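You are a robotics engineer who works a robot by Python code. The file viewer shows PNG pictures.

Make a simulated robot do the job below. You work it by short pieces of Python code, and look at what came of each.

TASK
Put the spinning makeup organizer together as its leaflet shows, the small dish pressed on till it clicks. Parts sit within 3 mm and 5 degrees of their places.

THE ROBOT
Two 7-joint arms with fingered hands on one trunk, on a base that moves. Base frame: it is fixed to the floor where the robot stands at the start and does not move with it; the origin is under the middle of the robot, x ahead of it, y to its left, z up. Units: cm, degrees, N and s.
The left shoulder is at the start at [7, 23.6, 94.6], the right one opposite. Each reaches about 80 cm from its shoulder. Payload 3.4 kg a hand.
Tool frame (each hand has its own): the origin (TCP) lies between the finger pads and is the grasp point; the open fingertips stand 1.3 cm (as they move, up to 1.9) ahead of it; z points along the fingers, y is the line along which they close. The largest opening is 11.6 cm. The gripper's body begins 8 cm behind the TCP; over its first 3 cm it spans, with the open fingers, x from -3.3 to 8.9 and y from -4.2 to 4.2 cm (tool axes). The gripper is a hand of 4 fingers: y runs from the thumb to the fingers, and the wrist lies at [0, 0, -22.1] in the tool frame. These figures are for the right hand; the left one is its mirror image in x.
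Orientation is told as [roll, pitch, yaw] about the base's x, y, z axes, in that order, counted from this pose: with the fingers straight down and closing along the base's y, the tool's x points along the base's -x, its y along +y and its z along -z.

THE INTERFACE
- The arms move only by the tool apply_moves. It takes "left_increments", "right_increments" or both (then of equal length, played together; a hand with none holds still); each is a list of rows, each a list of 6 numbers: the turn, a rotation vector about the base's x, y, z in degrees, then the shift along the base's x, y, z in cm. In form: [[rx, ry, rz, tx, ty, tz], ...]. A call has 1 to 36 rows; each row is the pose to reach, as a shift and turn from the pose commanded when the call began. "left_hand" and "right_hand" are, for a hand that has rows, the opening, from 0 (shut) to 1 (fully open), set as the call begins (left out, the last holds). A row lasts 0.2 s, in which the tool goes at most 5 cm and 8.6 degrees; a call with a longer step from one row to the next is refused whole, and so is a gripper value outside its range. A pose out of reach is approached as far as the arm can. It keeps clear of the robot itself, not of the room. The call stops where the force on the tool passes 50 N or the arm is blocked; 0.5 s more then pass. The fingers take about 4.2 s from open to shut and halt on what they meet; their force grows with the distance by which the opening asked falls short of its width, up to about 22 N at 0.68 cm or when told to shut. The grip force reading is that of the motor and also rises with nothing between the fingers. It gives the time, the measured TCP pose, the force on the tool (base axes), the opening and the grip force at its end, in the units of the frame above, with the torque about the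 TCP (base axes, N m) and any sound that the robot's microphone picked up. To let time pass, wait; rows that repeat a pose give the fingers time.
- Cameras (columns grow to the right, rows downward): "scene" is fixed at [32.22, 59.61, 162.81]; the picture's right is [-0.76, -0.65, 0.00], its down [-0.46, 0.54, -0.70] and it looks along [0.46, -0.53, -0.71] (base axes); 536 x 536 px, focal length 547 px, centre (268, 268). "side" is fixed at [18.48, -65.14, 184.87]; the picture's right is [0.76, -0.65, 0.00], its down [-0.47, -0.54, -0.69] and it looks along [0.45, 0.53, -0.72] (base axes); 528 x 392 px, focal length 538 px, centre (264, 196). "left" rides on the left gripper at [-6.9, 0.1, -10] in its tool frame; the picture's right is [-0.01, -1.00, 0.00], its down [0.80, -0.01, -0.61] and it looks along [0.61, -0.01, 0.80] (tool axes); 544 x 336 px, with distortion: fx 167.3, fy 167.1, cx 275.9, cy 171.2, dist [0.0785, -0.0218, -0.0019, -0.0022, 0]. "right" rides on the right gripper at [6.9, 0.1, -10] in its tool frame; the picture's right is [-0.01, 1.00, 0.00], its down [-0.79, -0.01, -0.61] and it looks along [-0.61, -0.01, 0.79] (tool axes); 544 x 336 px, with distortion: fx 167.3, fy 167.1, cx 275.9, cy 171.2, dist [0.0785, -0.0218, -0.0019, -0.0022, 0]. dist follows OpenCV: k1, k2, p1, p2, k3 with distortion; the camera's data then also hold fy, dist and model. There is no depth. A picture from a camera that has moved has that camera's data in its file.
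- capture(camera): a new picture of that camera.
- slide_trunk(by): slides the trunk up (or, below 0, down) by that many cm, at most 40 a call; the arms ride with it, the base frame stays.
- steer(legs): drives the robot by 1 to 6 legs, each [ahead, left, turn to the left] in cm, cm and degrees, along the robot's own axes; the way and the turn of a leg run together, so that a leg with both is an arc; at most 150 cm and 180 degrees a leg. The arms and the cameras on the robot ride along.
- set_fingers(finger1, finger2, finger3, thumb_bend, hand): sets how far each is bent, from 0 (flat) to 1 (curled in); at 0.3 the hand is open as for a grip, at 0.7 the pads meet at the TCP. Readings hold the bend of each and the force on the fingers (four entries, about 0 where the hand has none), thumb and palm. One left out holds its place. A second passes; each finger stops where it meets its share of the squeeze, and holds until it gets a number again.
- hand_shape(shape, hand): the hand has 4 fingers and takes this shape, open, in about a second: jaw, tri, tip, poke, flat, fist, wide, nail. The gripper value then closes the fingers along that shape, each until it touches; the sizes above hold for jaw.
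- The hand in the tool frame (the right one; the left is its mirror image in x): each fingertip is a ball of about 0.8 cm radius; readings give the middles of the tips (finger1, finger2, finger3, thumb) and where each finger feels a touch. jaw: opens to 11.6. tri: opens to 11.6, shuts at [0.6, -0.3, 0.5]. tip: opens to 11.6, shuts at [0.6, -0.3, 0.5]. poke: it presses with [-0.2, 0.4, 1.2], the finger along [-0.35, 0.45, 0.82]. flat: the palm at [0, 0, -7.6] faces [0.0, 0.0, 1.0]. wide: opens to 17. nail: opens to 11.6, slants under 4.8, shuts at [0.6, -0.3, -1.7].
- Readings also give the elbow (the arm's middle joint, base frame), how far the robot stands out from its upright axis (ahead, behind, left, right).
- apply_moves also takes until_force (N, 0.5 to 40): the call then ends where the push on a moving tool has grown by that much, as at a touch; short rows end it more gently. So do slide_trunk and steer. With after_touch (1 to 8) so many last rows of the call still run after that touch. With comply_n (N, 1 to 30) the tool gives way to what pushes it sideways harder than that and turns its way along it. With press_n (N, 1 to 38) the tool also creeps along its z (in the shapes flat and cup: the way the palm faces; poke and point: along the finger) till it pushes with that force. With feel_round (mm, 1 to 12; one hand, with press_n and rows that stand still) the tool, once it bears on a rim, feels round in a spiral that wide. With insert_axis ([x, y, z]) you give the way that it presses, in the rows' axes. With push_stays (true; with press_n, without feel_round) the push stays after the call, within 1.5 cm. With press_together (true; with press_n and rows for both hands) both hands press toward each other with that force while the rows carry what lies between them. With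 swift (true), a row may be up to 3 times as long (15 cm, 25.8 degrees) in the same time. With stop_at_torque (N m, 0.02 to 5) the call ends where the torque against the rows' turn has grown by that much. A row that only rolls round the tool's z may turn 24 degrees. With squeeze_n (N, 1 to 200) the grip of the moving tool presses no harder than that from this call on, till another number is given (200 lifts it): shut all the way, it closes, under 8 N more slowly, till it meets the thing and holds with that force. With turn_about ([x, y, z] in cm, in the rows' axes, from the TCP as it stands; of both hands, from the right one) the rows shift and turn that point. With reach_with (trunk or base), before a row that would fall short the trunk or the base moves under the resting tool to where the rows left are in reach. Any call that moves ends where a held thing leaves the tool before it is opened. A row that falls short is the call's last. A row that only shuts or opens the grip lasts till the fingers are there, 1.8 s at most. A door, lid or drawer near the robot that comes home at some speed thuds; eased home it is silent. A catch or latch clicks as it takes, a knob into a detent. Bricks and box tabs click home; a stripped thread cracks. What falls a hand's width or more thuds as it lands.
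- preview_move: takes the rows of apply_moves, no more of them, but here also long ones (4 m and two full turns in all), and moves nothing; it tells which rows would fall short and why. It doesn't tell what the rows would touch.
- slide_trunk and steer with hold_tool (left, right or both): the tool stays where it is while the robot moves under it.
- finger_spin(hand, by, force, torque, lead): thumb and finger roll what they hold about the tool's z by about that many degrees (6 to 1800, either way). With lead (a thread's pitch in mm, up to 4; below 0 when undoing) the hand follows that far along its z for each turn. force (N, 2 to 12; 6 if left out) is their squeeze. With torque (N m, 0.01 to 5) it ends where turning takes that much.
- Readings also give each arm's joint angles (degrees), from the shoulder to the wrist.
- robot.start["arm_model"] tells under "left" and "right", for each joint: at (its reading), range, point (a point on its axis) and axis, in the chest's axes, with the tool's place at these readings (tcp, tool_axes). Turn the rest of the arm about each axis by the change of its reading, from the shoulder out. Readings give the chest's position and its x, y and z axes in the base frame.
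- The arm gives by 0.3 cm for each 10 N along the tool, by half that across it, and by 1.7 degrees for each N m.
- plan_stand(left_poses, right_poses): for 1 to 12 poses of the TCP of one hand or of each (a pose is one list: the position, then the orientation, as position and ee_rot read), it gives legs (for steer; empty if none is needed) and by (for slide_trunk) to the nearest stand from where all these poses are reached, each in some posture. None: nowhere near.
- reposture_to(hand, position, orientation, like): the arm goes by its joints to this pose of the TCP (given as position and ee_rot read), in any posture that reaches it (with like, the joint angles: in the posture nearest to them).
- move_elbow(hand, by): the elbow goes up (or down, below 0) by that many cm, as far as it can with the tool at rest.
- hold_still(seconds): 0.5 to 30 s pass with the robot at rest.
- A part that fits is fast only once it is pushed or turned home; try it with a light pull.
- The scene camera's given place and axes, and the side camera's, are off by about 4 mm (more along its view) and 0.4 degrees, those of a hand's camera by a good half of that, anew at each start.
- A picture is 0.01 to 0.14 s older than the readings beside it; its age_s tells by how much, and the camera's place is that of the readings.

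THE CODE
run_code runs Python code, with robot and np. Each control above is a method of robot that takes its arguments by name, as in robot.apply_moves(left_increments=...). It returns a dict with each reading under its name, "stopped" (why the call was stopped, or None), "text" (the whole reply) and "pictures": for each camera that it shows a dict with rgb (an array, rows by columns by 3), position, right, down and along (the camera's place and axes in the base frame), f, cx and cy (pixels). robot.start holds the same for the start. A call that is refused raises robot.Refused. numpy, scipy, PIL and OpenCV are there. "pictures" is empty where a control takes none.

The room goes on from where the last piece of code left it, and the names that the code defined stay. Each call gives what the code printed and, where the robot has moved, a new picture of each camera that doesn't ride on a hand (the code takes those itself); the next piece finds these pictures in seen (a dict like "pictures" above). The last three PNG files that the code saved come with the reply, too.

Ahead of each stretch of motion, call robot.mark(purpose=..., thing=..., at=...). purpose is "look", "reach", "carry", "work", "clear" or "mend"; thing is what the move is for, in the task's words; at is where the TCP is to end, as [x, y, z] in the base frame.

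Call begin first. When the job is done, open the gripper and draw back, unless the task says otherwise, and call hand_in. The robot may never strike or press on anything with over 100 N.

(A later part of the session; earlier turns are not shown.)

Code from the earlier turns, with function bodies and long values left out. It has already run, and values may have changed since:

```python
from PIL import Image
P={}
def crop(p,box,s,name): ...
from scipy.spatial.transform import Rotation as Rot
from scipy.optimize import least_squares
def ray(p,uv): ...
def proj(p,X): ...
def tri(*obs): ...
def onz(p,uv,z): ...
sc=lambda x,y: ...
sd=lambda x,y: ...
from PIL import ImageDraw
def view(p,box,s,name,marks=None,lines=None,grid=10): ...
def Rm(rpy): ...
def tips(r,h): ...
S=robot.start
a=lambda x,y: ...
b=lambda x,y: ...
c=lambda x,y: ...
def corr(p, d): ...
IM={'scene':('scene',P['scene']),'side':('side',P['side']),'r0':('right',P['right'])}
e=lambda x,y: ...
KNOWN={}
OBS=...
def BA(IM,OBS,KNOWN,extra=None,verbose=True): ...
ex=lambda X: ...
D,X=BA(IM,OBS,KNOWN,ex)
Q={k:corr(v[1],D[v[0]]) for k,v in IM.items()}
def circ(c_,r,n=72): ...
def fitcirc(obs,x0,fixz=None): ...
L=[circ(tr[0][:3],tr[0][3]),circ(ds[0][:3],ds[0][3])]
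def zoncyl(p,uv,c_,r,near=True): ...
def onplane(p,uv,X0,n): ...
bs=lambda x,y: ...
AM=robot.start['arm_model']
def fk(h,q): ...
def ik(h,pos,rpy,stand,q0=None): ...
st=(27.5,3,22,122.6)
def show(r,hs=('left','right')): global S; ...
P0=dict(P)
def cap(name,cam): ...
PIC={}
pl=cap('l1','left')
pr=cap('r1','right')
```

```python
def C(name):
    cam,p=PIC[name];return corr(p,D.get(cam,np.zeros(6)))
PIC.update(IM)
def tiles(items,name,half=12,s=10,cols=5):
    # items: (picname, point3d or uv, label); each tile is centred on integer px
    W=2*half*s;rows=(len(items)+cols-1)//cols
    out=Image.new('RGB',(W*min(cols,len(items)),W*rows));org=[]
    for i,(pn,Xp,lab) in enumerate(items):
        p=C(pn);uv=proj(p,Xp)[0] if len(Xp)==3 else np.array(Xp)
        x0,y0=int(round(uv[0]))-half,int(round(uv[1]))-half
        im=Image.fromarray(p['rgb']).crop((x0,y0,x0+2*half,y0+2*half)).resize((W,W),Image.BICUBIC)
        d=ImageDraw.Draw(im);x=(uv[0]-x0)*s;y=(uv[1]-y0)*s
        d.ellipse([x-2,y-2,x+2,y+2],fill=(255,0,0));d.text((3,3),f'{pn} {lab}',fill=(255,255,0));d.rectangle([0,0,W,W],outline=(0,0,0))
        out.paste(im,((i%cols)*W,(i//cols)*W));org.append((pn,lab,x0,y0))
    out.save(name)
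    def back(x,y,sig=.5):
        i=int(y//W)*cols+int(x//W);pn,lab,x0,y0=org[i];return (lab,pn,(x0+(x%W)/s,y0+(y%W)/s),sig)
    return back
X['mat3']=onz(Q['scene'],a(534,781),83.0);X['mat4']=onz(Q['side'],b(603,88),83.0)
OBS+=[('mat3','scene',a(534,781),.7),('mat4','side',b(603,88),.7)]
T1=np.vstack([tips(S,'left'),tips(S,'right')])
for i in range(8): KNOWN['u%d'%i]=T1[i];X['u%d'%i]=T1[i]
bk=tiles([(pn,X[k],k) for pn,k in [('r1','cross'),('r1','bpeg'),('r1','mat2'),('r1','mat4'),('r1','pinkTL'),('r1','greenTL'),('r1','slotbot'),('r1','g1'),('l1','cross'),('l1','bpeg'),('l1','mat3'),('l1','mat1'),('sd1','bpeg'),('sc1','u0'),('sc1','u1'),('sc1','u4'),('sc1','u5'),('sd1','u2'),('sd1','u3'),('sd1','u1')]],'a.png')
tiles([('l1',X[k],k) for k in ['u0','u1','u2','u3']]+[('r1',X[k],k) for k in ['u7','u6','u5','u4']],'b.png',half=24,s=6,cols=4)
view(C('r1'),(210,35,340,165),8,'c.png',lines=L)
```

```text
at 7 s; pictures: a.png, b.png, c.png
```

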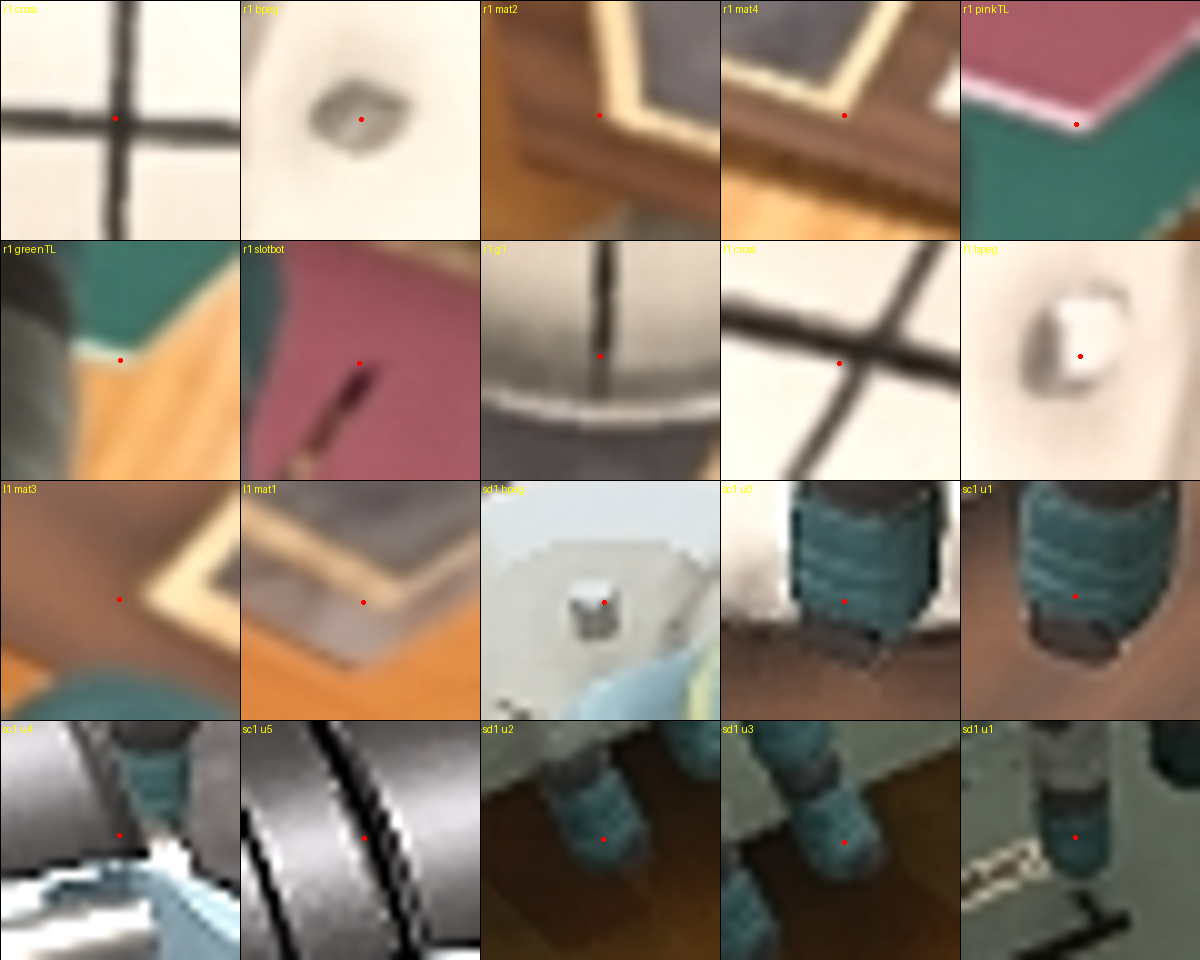

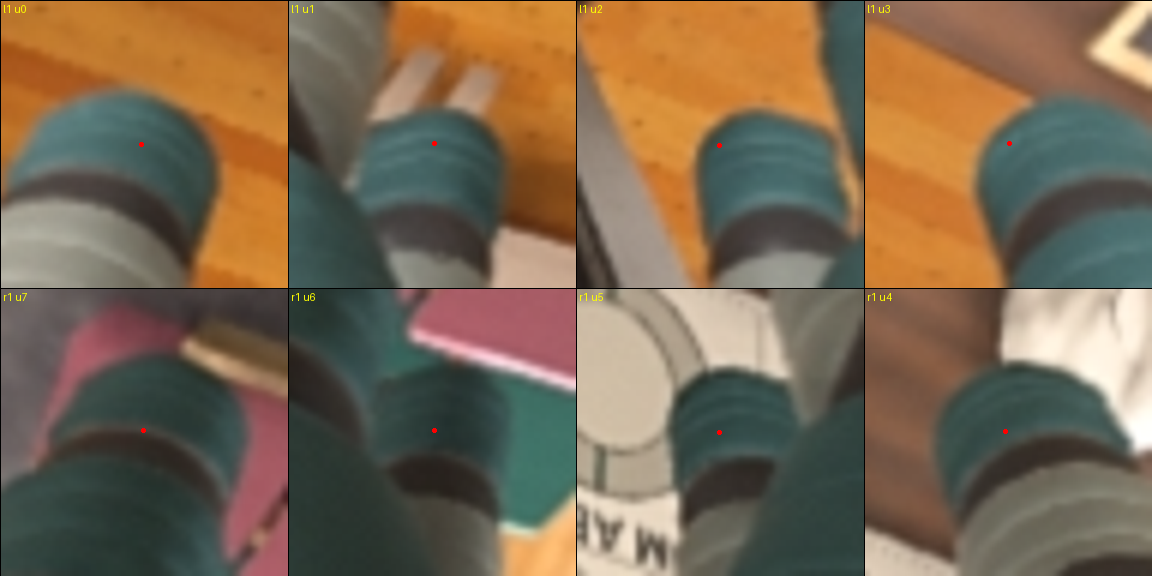

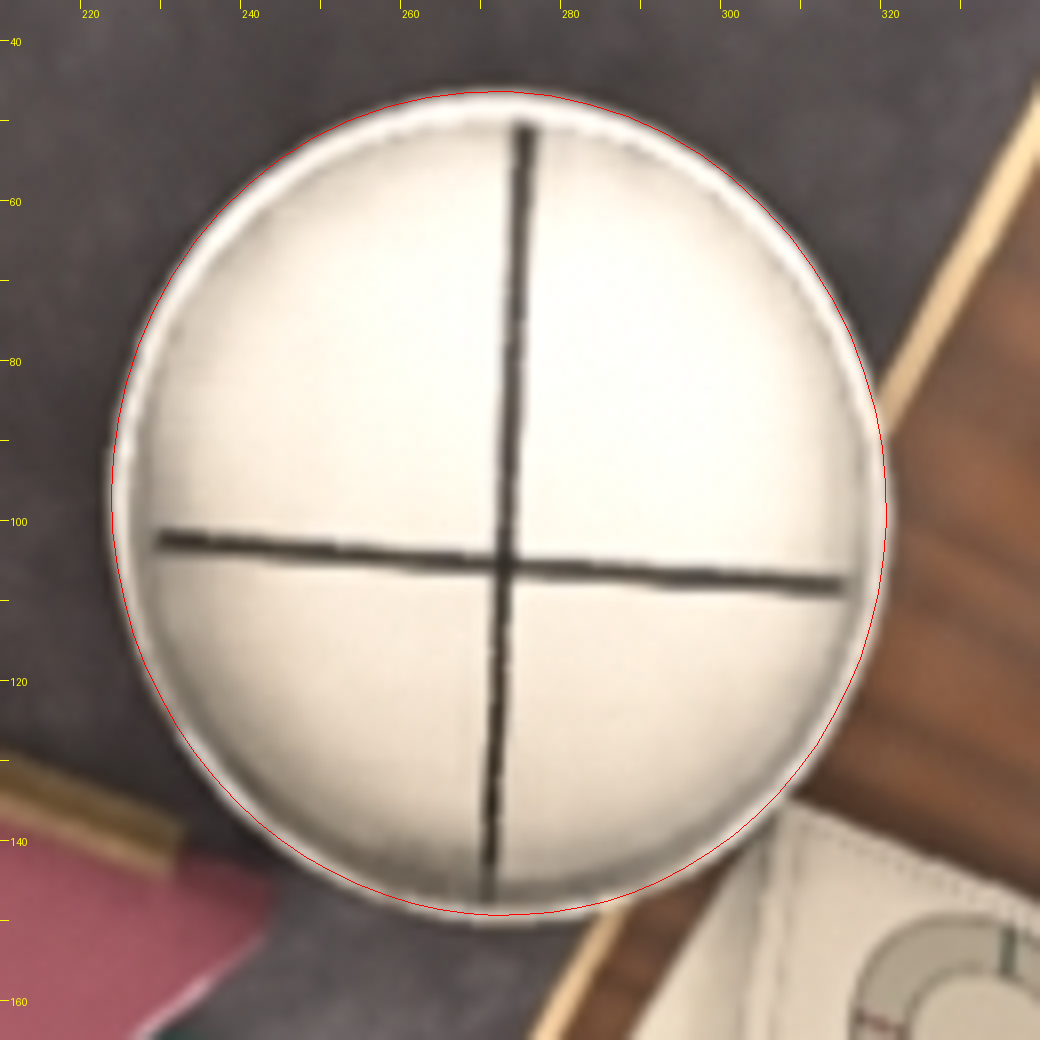

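```python
OBS=[o for o in OBS if not(o[1]=='r0' and o[0] in('t4','t5','t6','t7','bpeg','g3')) and o[0]!='g3']
OBS+=[bk(120,128,.3),bk(607,123),bk(843,113),bk(1087,125),bk(127,358),bk(371,368,.8),bk(870,350,.5),bk(138,598),bk(390,612,.8),bk(594,592,.4),bk(1098,322,1),bk(383,110,1),
 bk(856,598,1.5),bk(1088,595,1.5),bk(606,838,1),bk(845,840,1),bk(1075,843,1)]
ex=lambda X:[(X['mat1'][2]-X[k][2])/.05 for k in('mat2','mat3','mat4')]+[(X['tab1'][2]-X['tab2'][2])/.05,(X['pinkTL'][2]-X['pinkTR'][2])/.05,(X['greenTL'][2]-X['greenTR'][2])/.05]
D,X=BA(PIC,OBS,KNOWN,ex)
from scipy.interpolate import PchipInterpolator
CMD={h:(np.array(S[h+'_position']),Rm(S[h+'_ee_rot'])) for h in('left','right')}
def plan(h,wps,n=None,vmax=3.5,wmax=7.5):
    # wps: list of (pos, rpy); smooth path from commanded pose
    p0,Rc=CMD[h]
    W=[np.zeros(6)]+[np.r_[Rot.from_matrix((Rm(o) if np.ndim(o)==1 else o)@Rc.T).as_rotvec(degrees=True),np.array(p)-p0] for p,o in wps]
    W=np.array(W);d=np.diff(W,axis=0)
    seg=np.maximum(np.maximum(np.linalg.norm(d[:,3:],axis=1)/vmax,np.linalg.norm(d[:,:3],axis=1)/wmax),1e-3)
    s=np.r_[0,np.cumsum(seg)];F=PchipInterpolator(s,W)
    dense=F(np.linspace(0,s[-1],400));dd=np.diff(dense,axis=0)
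    cs=np.r_[0,np.cumsum(np.maximum(np.maximum(np.linalg.norm(dd[:,3:],axis=1)/vmax,np.linalg.norm(dd[:,:3],axis=1)/wmax),1e-9))]
    if n is None: n=int(np.ceil(cs[-1]+1.5))
    w=np.ones(n)
    if n>=5: w[0]=w[-1]=.45;w[1]=w[-2]=.8
    u=np.cumsum(w)/w.sum()*cs[-1]
    return np.array([np.interp(u,cs,dense[:,j]) for j in range(6)]).T
def run(rows,quiet=False,**kw):
    r=robot.apply_moves(**{h+'_increments':np.array(v).round(4).tolist() for h,v in rows.items()},**kw)
    special=any(k in kw for k in('press_n','comply_n'))
    for h,v in rows.items():
        if r['stopped'] or special: CMD[h]=(np.array(r[h+'_position']),Rm(r[h+'_ee_rot']))
        else:
            v=np.array(v)[-1];CMD[h]=(CMD[h][0]+v[3:],Rot.from_rotvec(v[:3],degrees=True).as_matrix()@CMD[h][1])
    show(r,list(rows))
    std=('time_s','left_','right_','trunk','robot x','stands','chest')
    for l in r['text'].split('\n'):
        if not l.startswith(std): print('  >',l)
    return r
def go(paths,n=None,vmax=3.5,wmax=7.5,**kw):
    if n is None: n=max(len(plan(h,w,None,vmax,wmax)) for h,w in paths.items())
    return run({h:plan(h,w,n,vmax,wmax) for h,w in paths.items()},**kw)
def pv(paths,n=None):
    if n is None: n=max(len(plan(h,w)) for h,w in paths.items())
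    print(robot.preview_move(**{h+'_increments':plan(h,w,min(n,36)).tolist() for h,w in paths.items()})['text'])
def uy(yaw): return np.array([-np.sin(np.radians(yaw)),np.cos(np.radians(yaw)),0])
def ux(yaw): return np.array([np.cos(np.radians(yaw)),np.sin(np.radians(yaw)),0])
def at(c_,z): return np.array([c_[0],c_[1],z],float)
tc=X['cross'];bc=X['bpeg'];RG=8.65
pv({'left':[(at(tc,93)+RG*uy(22),[0,0,22]),(at(tc,87.7)+RG*uy(22),[0,0,22]),(at(tc,93)+RG*uy(22),[0,0,22]),(at(bc,93)+RG*uy(48),[0,0,48]),(at(bc,88)+RG*uy(48),[0,0,48])],
    'right':[(at(tc,93)-RG*uy(22),[0,0,22]),(at(tc,87.7)-RG*uy(22),[0,0,22]),(at(tc,93)-RG*uy(22),[0,0,22]),(at(bc,93)-RG*uy(48),[0,0,48]),(at(bc,88)-RG*uy(48),[0,0,48])]})
```

```text
left [-0.09  0.03  0.28  0.01 -0.02 -0.12]
right [ 0.06  0.07 -0.2   0.02  0.07  0.01]
scene [ 0.17  0.2  -0.44 -0.36  0.4  -0.36]
side [-0.43 -0.11  0.29 -0.    0.01  0.18]
bpeg [67.36 25.71 85.38] [('scene', [-0.1, 0.1]), ('sd1', [0.1, -0.1]), ('l1', [-0.2, 1.2]), ('r1', [-0.2, 1.7])]
cross [76.13 -0.72 86.13] [('scene', [-0.4, -0.2]), ('side', [-0.1, 0.2]), ('r0', [0.3, -0.4]), ('r1', [-0.0, -0.2]), ('l1', [0.2, -0.2])]
g1 [84.04  1.94 86.11] [('scene', [0.2, 0.2]), ('side', [0.2, -0.3])]
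greenTL [95.3  -7.17 96.12] [('scene', [0.1, 0.1]), ('side', [0.1, 0.1]), ('r1', [0.1, 0.2])]
greenTR [ 94.93 -17.31  96.12] [('scene', [-0.1, -0.2]), ('side', [-0.1, 0.1])]
mat1 [ 54.23 -29.7   83.16] [('scene', [0.3, -0.4]), ('side', [-0.2, 0.2]), ('r0', [0.2, 0.5]), ('l1', [-0.2, -0.3])]
mat2 [ 98.86 -31.2   83.16] [('side', [0.4, -0.3]), ('r0', [0.3, -0.3]), ('r1', [0.0, -0.2])]
mat3 [55.5   8.31 83.16] [('scene', [0.1, -0.3]), ('l1', [-0.2, -0.1])]
mat4 [100.11   6.35  83.16] [('side', [0.0, 0.2]), ('r1', [0.0, 0.1])]
peg [ 95.02 -12.18  97.48] [('scene', [0.1, 0.1]), ('side', [0.1, -0.1])]
pinkTL [88.31 -6.83 96.2 ] [('scene', [0.2, 0.2]), ('side', [-0.0, -0.2]), ('r1', [-0.1, 0.1])]
pinkTR [ 87.98 -17.08  96.21] [('scene', [-0.2, -0.1]), ('side', [-0.1, 0.3])]
pinkslot [ 88.18 -12.02  96.07] [('scene', [0.0, 0.0]), ('side', [0.0, -0.0])]
slotbot [ 87.96 -12.03  89.99] [('scene', [-0.0, 0.1]), ('side', [-0.0, -0.0]), ('r0', [0.0, 0.0]), ('r1', [-0.2, -0.0])]
tab1 [ 52.38 -32.67  82.31] [('scene', [-0.0, 0.3]), ('side', [-0.1, -0.0]), ('r0', [-0.4, 0.3])]
tab2 [101.71 -33.82  82.3 ] [('scene', [0.2, -0.0]), ('side', [0.0, -0.2])]
every row is in reach
left fingertips at the last pose, as now bent (base frame): [[57.1, 37.2, 87.7], [54.6, 34.4, 87.6], [64.4, 25.5, 87.6], [66.9, 28.4, 87.7]]
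right fingertips at the last pose, as now bent (base frame): [[67.3, 22.9, 87.6], [69.8, 25.7, 87.6], [79.7, 16.9, 87.6], [77.1, 14.0, 87.6]]
at 7 s; pictures: scene, side
```

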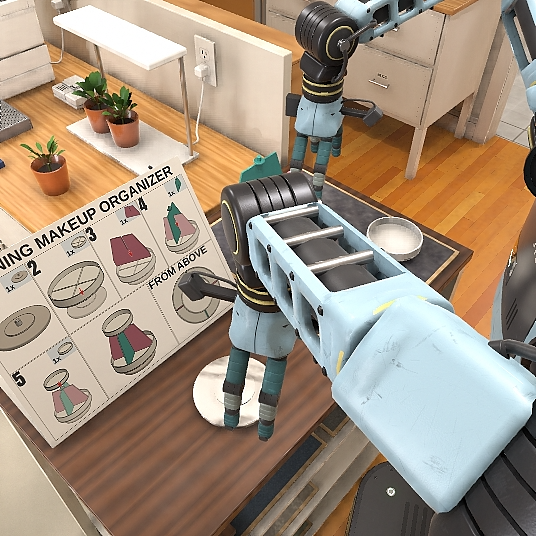

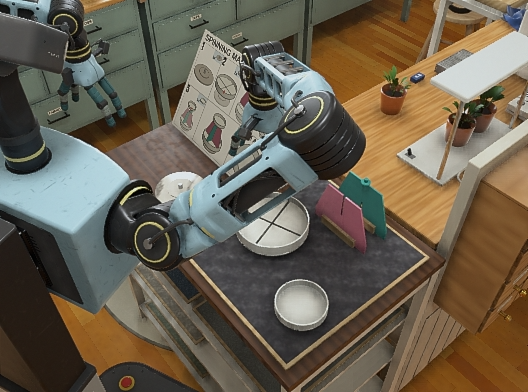

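```python
gl=at(tc,87.7)+RG*uy(22);gr=at(tc,87.7)-RG*uy(22)
robot.mark(purpose='reach',thing='large tray',at=gr.round(1).tolist())
go({'left':[([66,19,99],[0,0,22])],'right':[([77.3,-6.5,99],[0,0,22])]},left_hand=.22,right_hand=.22)
cap('l2','left');cap('r2','right');cap('sc2','scene');cap('sd2','side')
go({'left':[(gl+[0,0,3.5],[0,0,22])],'right':[(gr+[0,0,3.5],[0,0,22])]})
cap('l3','left');cap('r3','right');cap('sc3','scene');cap('sd3','side')
print(S['left_fingertips'],S['right_fingertips'])
def multi(names,name,s=2,box=(0,0,544,336),vert=True,**kw):
    ims=[view(C(n),box,s,name,**kw) for n in names];w,h=ims[0].size
    o=Image.new('RGB',(w,h*len(ims)) if vert else (w*len(ims),h))
    for i,m in enumerate(ims):o.paste(m,(0,h*i) if vert else (w*i,0))
    o.save(name)
L=[circ(at(tc,87.8),9.0),circ(at(bc,83.5),6.85)]
multi(['l2','l3'],'a.png',lines=L,marks=[tc,bc]);multi(['r2','r3'],'b.png',lines=L,marks=[tc,bc])
```

```text
t 10.3 stopped None
left position=[66.02, 18.73, 99.1] ee_rot=[0.0, 0.1, 22.2] force=[0.0, -0.3, -0.5] torque=[0.01, -0.02, -0.01] width=2.44 finger forces=[0.1, 0.0, 0.1, 0.0, 0.0, 0.0] joint angles=[120.4, 7.4, -124.5, 96.4, -59.0, 60.7, -18.6] elbow=[46.22, 37.66, 134.89]
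right position=[77.03, -6.67, 99.03] ee_rot=[-0.1, 0.0, 22.0] force=[0.3, 0.2, 0.2] torque=[0.01, -0.03, -0.02] width=2.33 finger forces=[0.1, 0.0, 0.0, 0.0, 0.0, 0.0] joint angles=[118.8, 63.4, -125.3, 113.4, -82.1, 76.8, 135.2] elbow=[62.9, -32.87, 128.01]
  left joints allow a turn about the tool's z of [160.0, -210.0]
  right joints allow a turn about the tool's z of [40.0, -300.0]
  > left joints allow a turn about the tool's z of: [160.0, -210.0]
  > right joints allow a turn about the tool's z of: [40.0, -300.0]
t 12.1 stopped None
left position=[72.81, 7.21, 91.28] ee_rot=[0.1, 0.2, 22.2] force=[0.4, -0.6, 1.0] torque=[0.02, 0.0, -0.02] width=2.44 finger forces=[0.0, 0.0, 0.0, 0.0, 0.1, 0.0] joint angles=[94.6, -18.1, -116.5, 56.9, -70.2, 69.6, -19.6] elbow=[51.09, 26.95, 122.95]
right position=[79.03, -8.7, 91.37] ee_rot=[-0.1, 0.0, 22.1] force=[0.4, 0.8, 0.0] torque=[0.01, -0.01, 0.0] width=2.33 finger forces=[0.1, 0.0, 0.0, 0.1, 0.1, 0.1] joint angles=[106.6, 63.5, -125.7, 107.1, -88.9, 68.1, 131.0] elbow=[63.5, -32.69, 124.88]
  left joints allow a turn about the tool's z of [150.0, -150.0]
  right joints allow a turn about the tool's z of [40.0, -300.0]
  > left joints allow a turn about the tool's z of: [150.0, -150.0]
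  > right joints allow a turn about the tool's z of: [40.0, -300.0]
[[-1.93, 2.11, 0.51], [1.9, 2.09, 0.46], [1.91, -2.09, 0.49], [-1.83, -2.04, 0.55]] [[1.89, 2.05, 0.59], [-1.94, 2.08, 0.51], [-1.93, -2.09, 0.5], [1.86, -1.99, 0.48]]
at 12 s; pictures: scene, side, a.png, b.png
```

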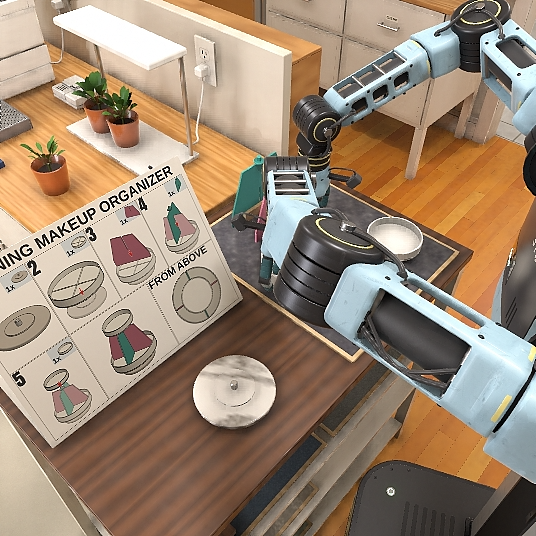

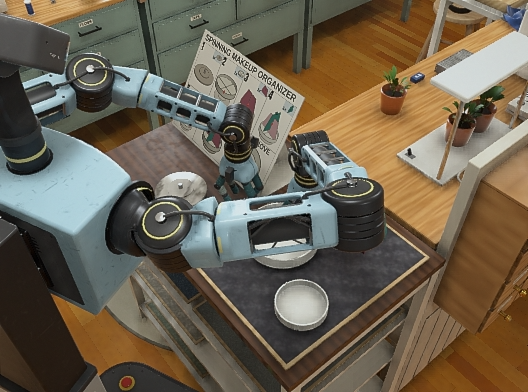

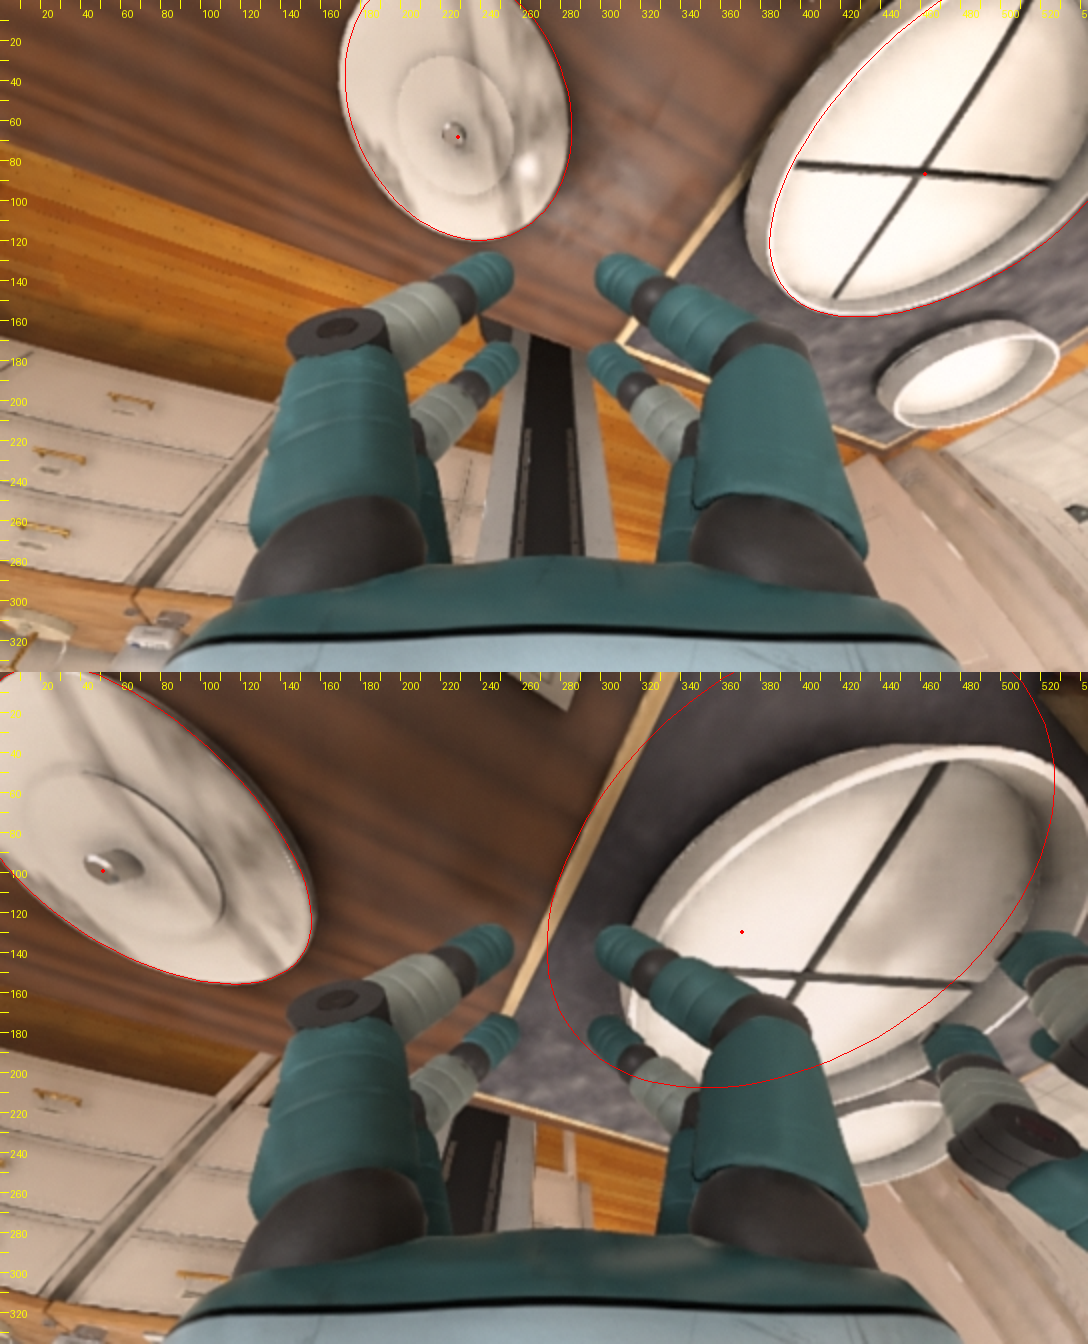

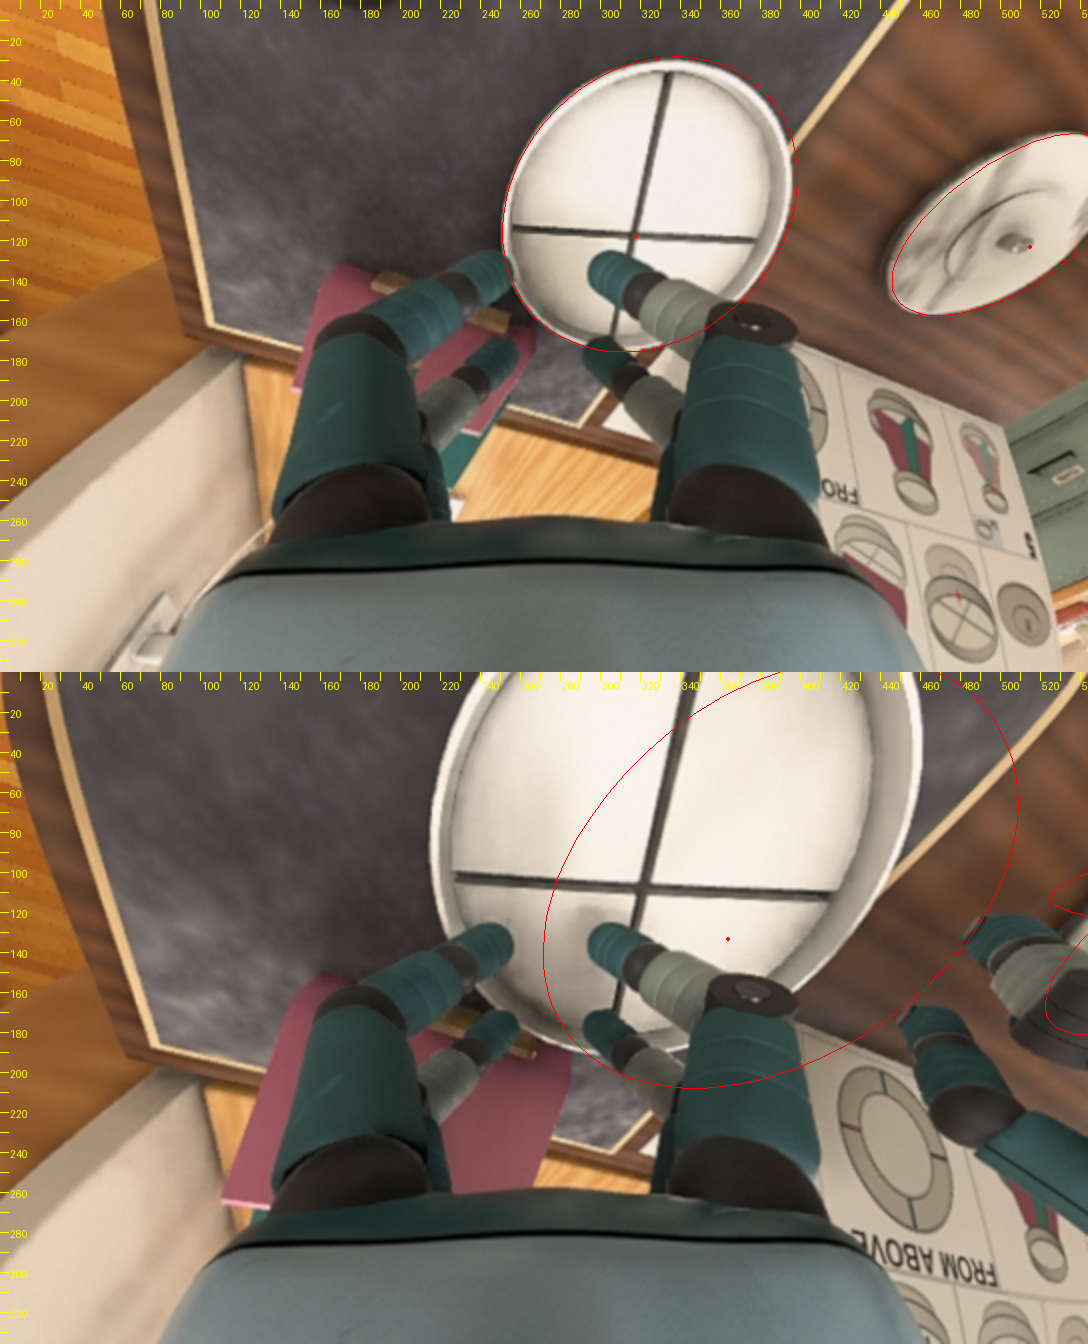

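```python
print(tri((C('l3'),(403,151)),(C('r3'),(322,108))))
tc2=tri((C('l3'),(403,151)),(C('r3'),(322,108)))[0]
cap('l3b','left');cap('r3b','right')
bk=tiles([(pn,X[k],k) for pn,k in [('l2','cross'),('r2','cross'),('l2','bpeg'),('r2','bpeg'),('l3','bpeg'),('l2','mat3'),('l2','mat1'),('r2','mat2'),('r2','mat4'),('r3','mat2'),('r3','mat4'),('r3','pinkTR'),('r2','pinkTR'),('r2','pinkTL'),('sd3','bpeg'),('sc3','bpeg')]]+[(pn,tc2,'cross2') for pn in('l3','r3','l3b','r3b')],'a.png')
multi(['sd2','sd3'],'b.png',s=3,box=(150,140,440,340))
view(C('sc3'),(185,345,285,435),10,'c.png')
```

```text
(array([75.51, -5.63, 85.7 ]), [0.07, 0.07])
at 12 s; pictures: a.png, b.png, c.png
```

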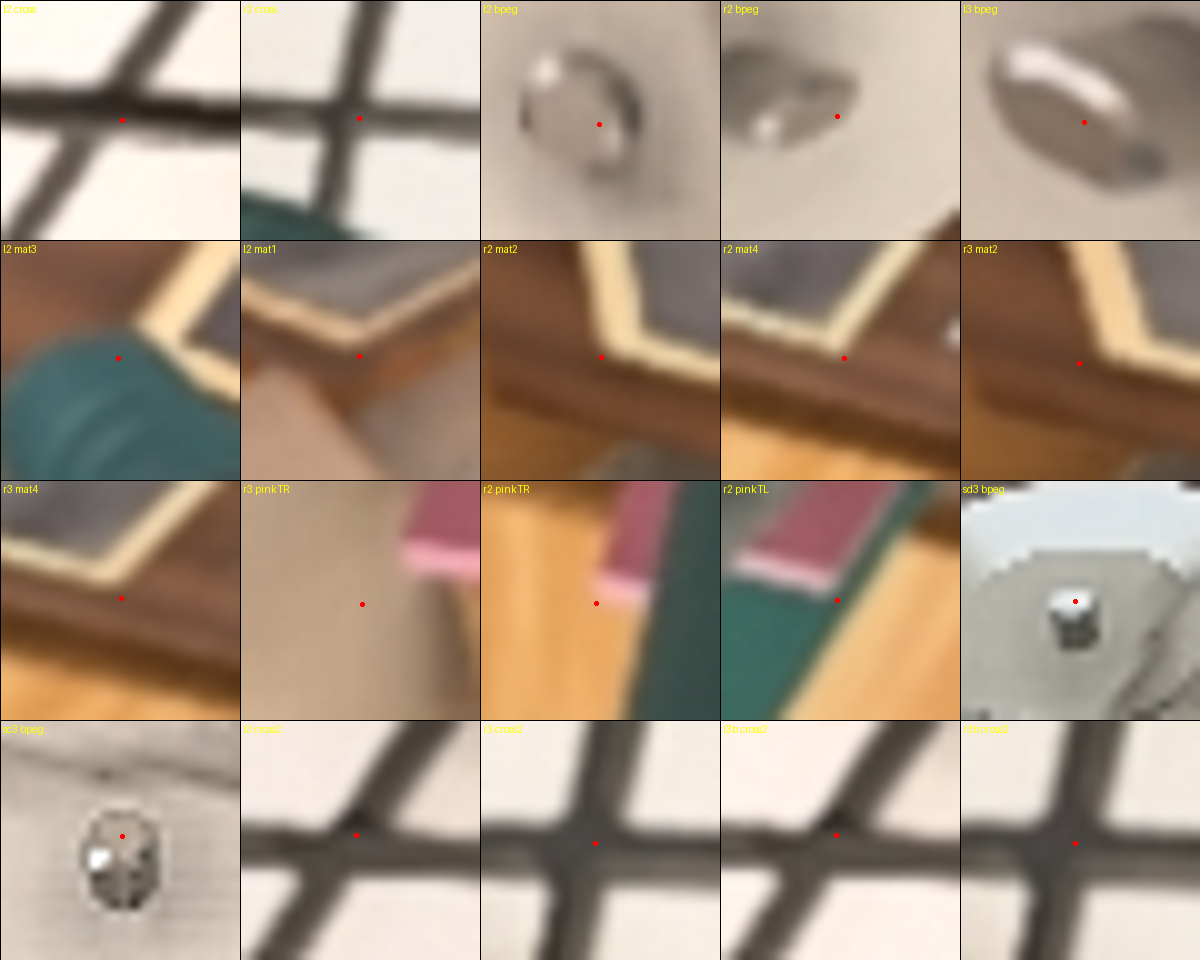

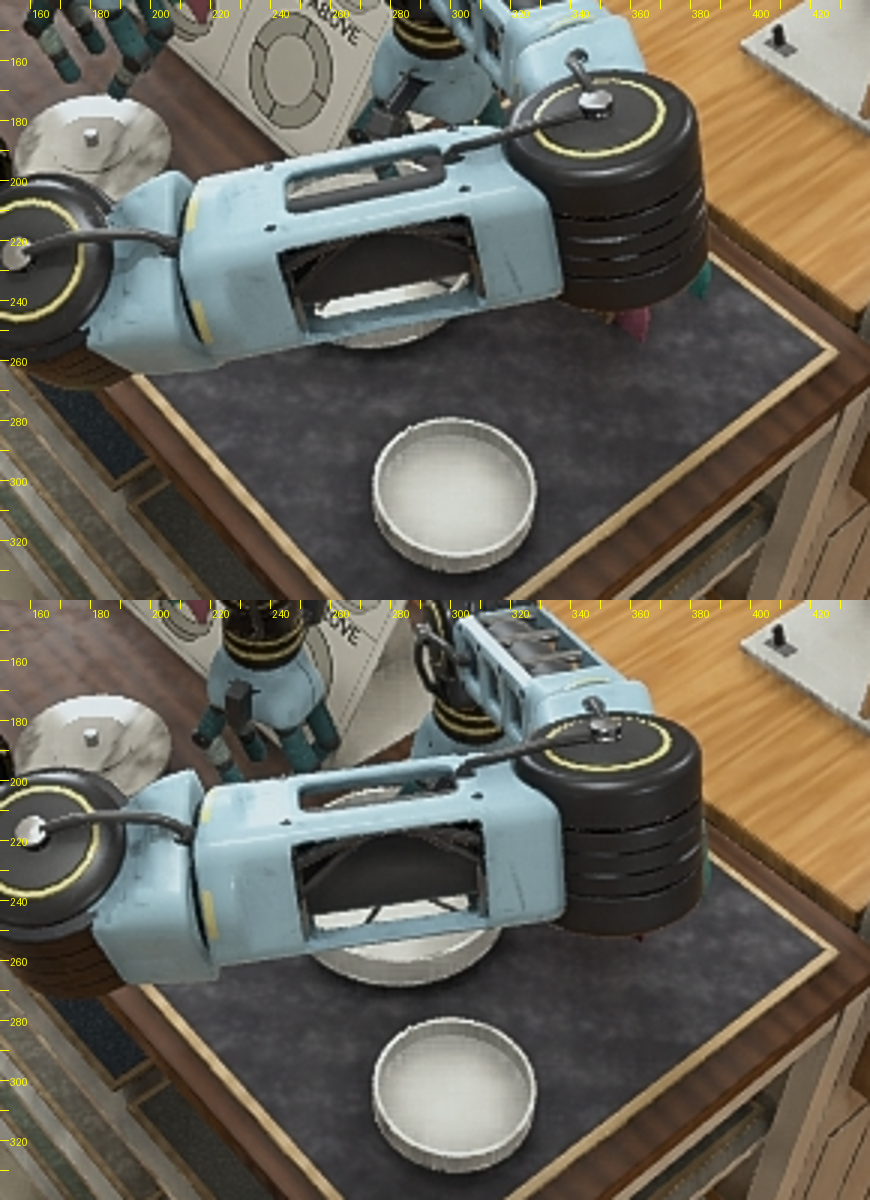

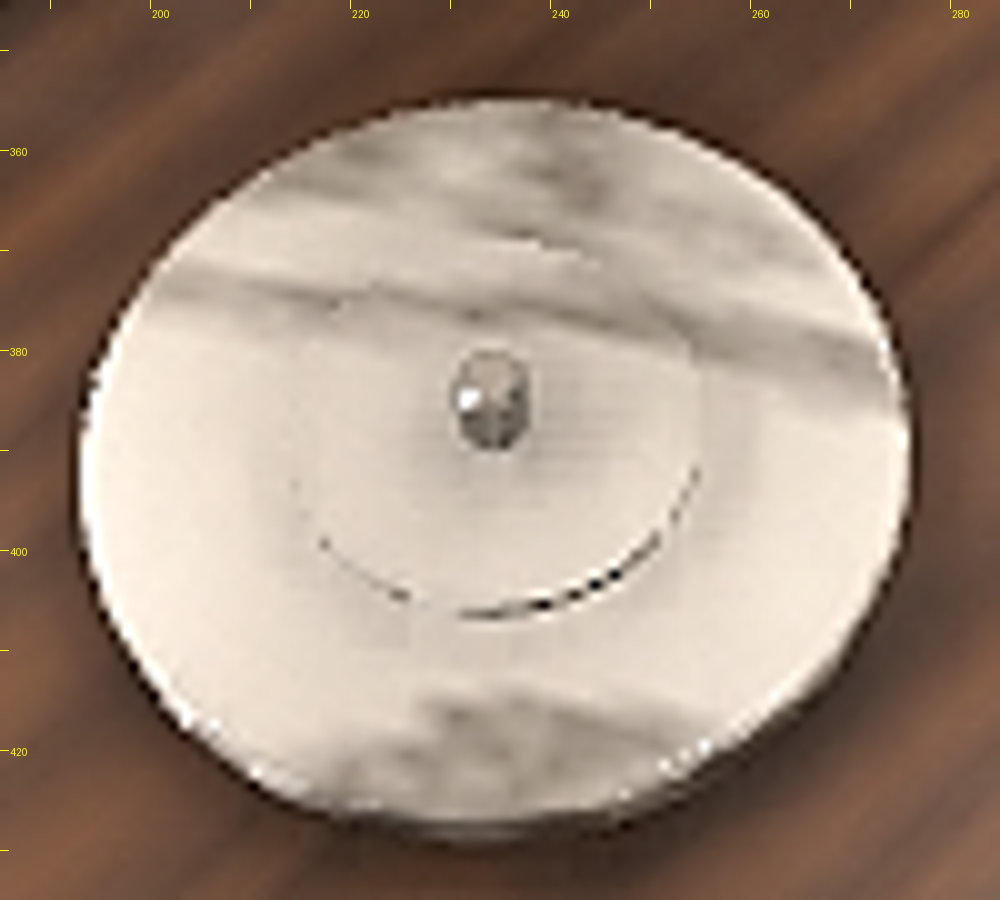

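```python
OBS=[o for o in OBS if not(o[0]=='bpeg' and o[1] in('l1','r1'))]
OBS+=[bk(109,107,.5),bk(349,116,.4),bk(575,113,.6),bk(828,103,1),bk(1060,130,.8),bk(354,347,.7),bk(604,357,.5),bk(839,349,.5),bk(1104,358,.6),bk(116,586,.6),bk(398,553,.7),bk(596,585,.7),bk(832,587,.7),bk(1072,602,.3),bk(122,836,.3),bk(346,851,.4),bk(595,854,.4)]
D,X=BA(PIC,OBS,KNOWN,ex)
def ball(p,c_,r=.8):
    d=c_-p['position'];d/=np.linalg.norm(d);e1=np.cross(d,[0,0,1.]);e1/=np.linalg.norm(e1);e2=np.cross(d,e1);t=np.linspace(0,2*np.pi,40)
    return c_+r*(np.outer(np.cos(t),e1)+np.outer(np.sin(t),e2))
ims=[view(C(n),(215,115,335,205),8,'a.png',lines=[ball(C(n),t) for t in tips(S,h)]) for n,h in(('l3b','left'),('r3b','right'))]
o=Image.new('RGB',(960,1440));o.paste(ims[0],(0,0));o.paste(ims[1],(0,720));o.save('a.png')
```

```text
left [ 0.13 -0.04  0.31 -0.   -0.15 -0.22]
right [ 0.18  0.18 -0.28  0.08  0.05  0.04]
scene [ 0.26  0.12 -0.46 -0.46  0.29 -0.43]
side [-0.36 -0.12  0.17 -0.02 -0.    0.21]
bpeg [67.34 25.81 85.31] [('scene', [-0.1, 0.2]), ('sd1', [-0.2, -0.1]), ('l2', [0.3, 1.1]), ('r2', [-0.4, 0.9]), ('l3', [-0.2, -0.9]), ('sd3', [0.0, -0.1]), ('sc3', [0.0, 0.1])]
cross [76.2  -0.63 85.99] [('scene', [-0.4, -0.2]), ('side', [-0.3, 0.2]), ('r0', [0.0, -0.8]), ('r1', [-0.3, -0.0]), ('l1', [-0.1, -0.7]), ('l2', [-0.0, 0.7]), ('r2', [0.1, 0.2])]
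cross2 [75.53 -5.5  85.9 ] [('l3', [0.2, -0.2]), ('r3', [0.2, -0.2])]
g1 [84.16  2.02 85.94] [('scene', [0.1, 0.2]), ('side', [0.2, -0.2])]
greenTL [95.49 -7.11 95.94] [('scene', [0.0, -0.0]), ('side', [0.2, 0.1]), ('r1', [0.2, -0.0])]
greenTR [ 95.11 -17.26  95.93] [('scene', [-0.1, -0.2]), ('side', [-0.2, 0.1])]
mat1 [ 54.35 -29.68  82.91] [('scene', [0.2, -0.1]), ('side', [0.0, 0.1]), ('r0', [0.1, 0.3]), ('l1', [-0.4, -0.6]), ('l2', [0.1, 0.5])]
mat2 [ 99.1  -31.27  82.91] [('side', [0.7, -0.2]), ('r0', [0.0, -0.7]), ('r1', [0.5, -0.0]), ('r2', [0.6, -0.1]), ('r3', [-1.0, -0.0])]
mat3 [55.58  8.21 82.91] [('scene', [0.3, -0.5]), ('l1', [-0.3, -0.2])]
mat4 [100.28   6.45  82.9 ] [('side', [-0.1, 0.4]), ('r1', [-0.1, -0.2]), ('r2', [0.2, 0.3]), ('r3', [-0.1, 0.1])]
peg [ 95.2  -12.13  97.29] [('scene', [0.0, 0.0]), ('side', [0.0, -0.0])]
pinkTL [88.52 -6.79 95.96] [('scene', [-0.1, 0.3]), ('side', [0.2, -0.1]), ('r1', [-0.1, -0.1]), ('r2', [0.1, 0.0])]
pinkTR [ 88.13 -17.08  95.95] [('scene', [-0.1, 0.1]), ('side', [-0.0, 0.6]), ('r3', [-0.6, 0.2]), ('r2', [1.2, 0.3])]
pinkslot [ 88.33 -11.97  95.88] [('scene', [-0.0, -0.0]), ('side', [-0.0, 0.0])]
slotbot [ 88.1  -11.97  89.83] [('scene', [-0.0, -0.0]), ('side', [-0.1, -0.1]), ('r0', [-0.2, -0.4]), ('r1', [-0.1, 0.1])]
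tab1 [ 52.49 -32.67  82.07] [('scene', [-0.0, 0.5]), ('side', [0.2, -0.1]), ('r0', [-0.5, 0.2])]
tab2 [101.92 -33.79  82.07] [('scene', [0.3, -0.2]), ('side', [-0.1, -0.4])]
at 12 s; pictures: a.png
```

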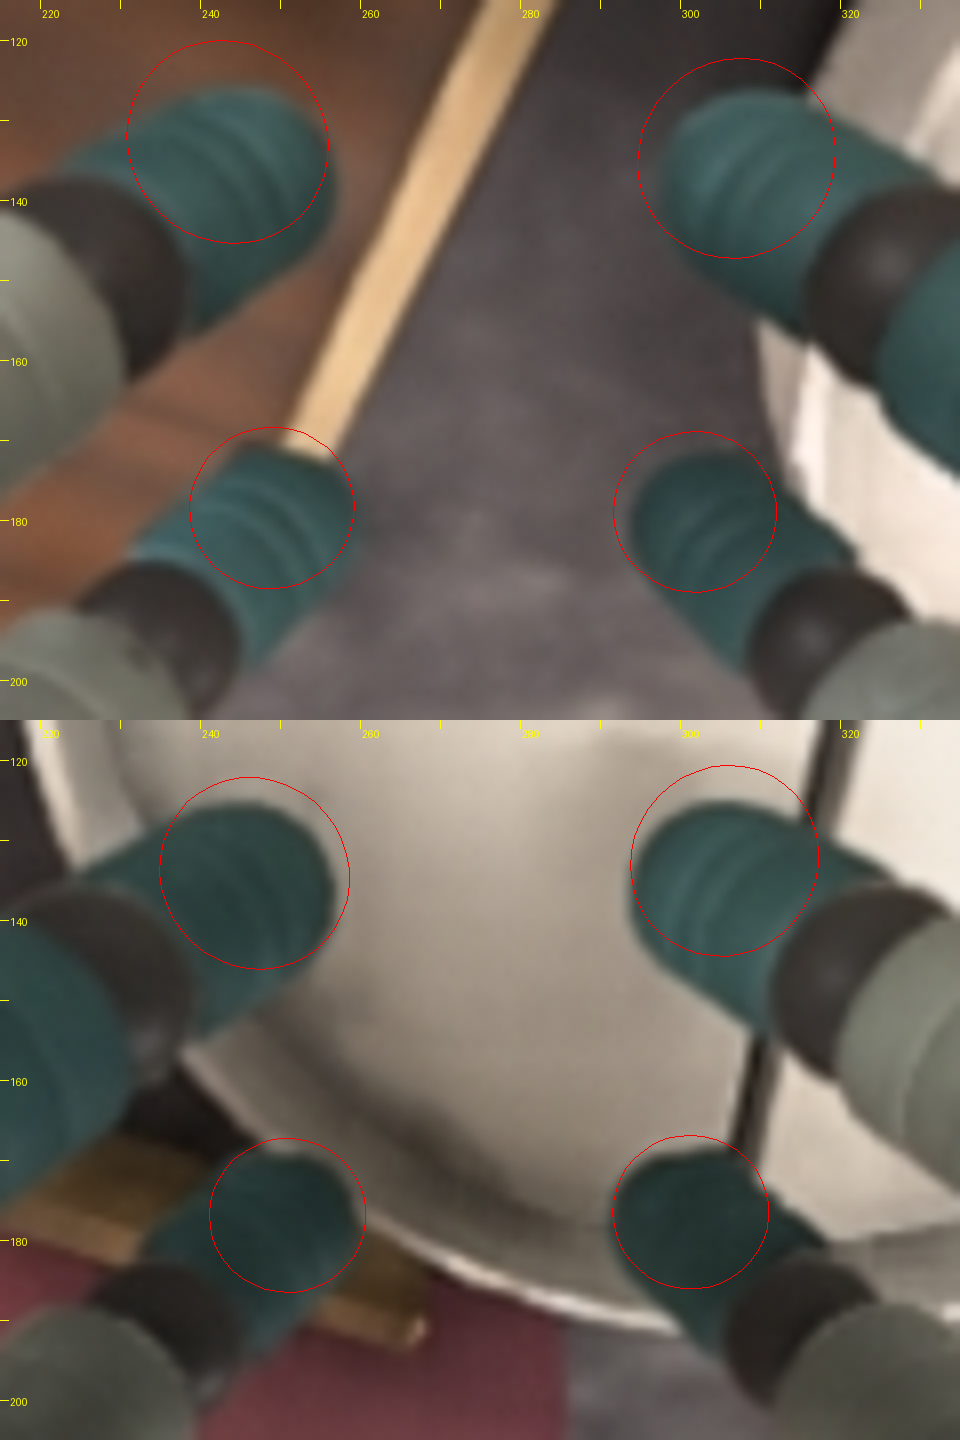

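```python
def tool2base(st_,h,v): return np.array(st_[h+'_position'])+np.array(v)@Rm(st_[h+'_ee_rot']).T
def base2tool(st_,h,v): return (np.array(v)-np.array(st_[h+'_position']))@Rm(st_[h+'_ee_rot'])
sg=np.array([.4,2.5])
for nm,pn,h,v,uv in [('ln','l3b','left',[-1.9,0,.5],(277.3,137)),('lf','l3b','left',[1.9,0,.5],(276.5,180)),('rn','r3b','right',[1.9,0,.5],(275.2,135.5)),('rf','r3b','right',[-1.9,0,.5],(275.5,177.5))]:
    KNOWN[nm]=tool2base(PIC[pn][1]['state'],h,v);OBS.append((nm,pn,uv,sg))
D,X=BA(PIC,OBS,KNOWN,ex,verbose=False);print(D,[(k,X[k]) for k in('bpeg','cross','cross2','mat1','pinkslot','peg')])
from scipy.ndimage import map_coordinates,gaussian_filter
def gray(p): return p['rgb'].astype(float).mean(2)
def edges(p,curve,inside,pol=-1,w=4,thr=8,img=None):
    # curve: 3d pts; inside: 3d pts slightly inside; pol=-1: brighter inside
    g=gaussian_filter(gray(p) if img is None else img,.5);uv=proj(p,curve);ui=proj(p,inside);out=[]
    t=np.gradient(uv,axis=0);nn=np.c_[t[:,1],-t[:,0]];nn/=np.linalg.norm(nn,axis=1)[:,None]+1e-9
    nn*=np.sign(((uv-ui)*nn).sum(1))[:,None];s=np.arange(-w,w+.01,.1)
    dep=(np.array(curve)-p['position']);dep=dep@p['along']/np.linalg.norm(dep,axis=1)
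    for q,n_,dp in zip(uv,nn,dep):
        if dp<.45 or not(w+1<q[0]<g.shape[1]-w-1 and w+1<q[1]<g.shape[0]-w-1): continue
        pr_=map_coordinates(g,[q[1]+s*n_[1]-.5,q[0]+s*n_[0]-.5],order=3,prefilter=False)
        d=pol*np.gradient(pr_,s);i=d.argmax()
        if d[i]>thr and 2<i<len(s)-3: out.append(q+s[i]*n_)
    return np.array(out)
def autocirc(names,x0,pol=-1,w=4,thr=12,fix={},mask=None):
    x=np.array(x0,float)
    for it in range(2):
        obs=[]
        for n_ in names:
            p=C(n_);e_=edges(p,circ(x[:3],x[3],120),circ(x[:3],x[3]-.1,120),pol,w if it==0 else min(w,2.5),thr)
            if mask: e_=np.array([q for q in e_ if mask(n_,q)])
            if len(e_): obs.append((p,np.array([ray(p,q)[1] for q in e_])))
        def f(y):
            y=y.copy()
            for k,v in fix.items(): y[k]=v
            return np.concatenate([np.linalg.norm((p['position']+d*((y[2]-p['position'][2])/d[:,2])[:,None])[:,:2]-y[:2],axis=1)-y[3] for p,d in obs])
        s=least_squares(f,x,loss='cauchy',f_scale=.04);x=s.x
        for k,v in fix.items(): x[k]=v
    return x,len(s.fun),np.median(np.abs(s.fun)).round(3)
print(autocirc(['r1','r2'],[76.2,-.63,87.7,9.0]))
print(autocirc(['r3b'],[75.5,-5.5,87.7,9.0],fix={3:9.0}))
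print(autocirc(['l3b'],[75.5,-5.5,87.7,9.0],fix={3:9.0}))
t2=autocirc(['l3b','r3b'],[75.5,-5.5,87.7,9.0]);print(t2)
L=[circ(t2[0][:3],t2[0][3]),circ(t2[0][:3],t2[0][3]-.35),circ(at(t2[0],85.95),t2[0][3]-.35)]
view(C('l3b'),(290,20,544,230),4,'a.png',lines=L);view(C('r3b'),(200,0,480,210),4,'b.png',lines=L)
```

```text
Traceback (most recent call last):
  File "code18", line 6, in <module>
    KNOWN[nm]=tool2base(PIC[pn][1]['state'],h,v);OBS.append((nm,pn,uv,sg))
              ~~~~~~~~~^^^^^^^^^^^^^^^^^^^^^^^^^
  File "code18", line 2, in tool2base
    def tool2base(st_,h,v): return np.array(st_[h+'_position'])+np.array(v)@Rm(st_[h+'_ee_rot']).T
                                            ~~~^^^^^^^^^^^^^^^
KeyError: 'left_position'
at 12 s; pictures: none, as the robot has not moved
```

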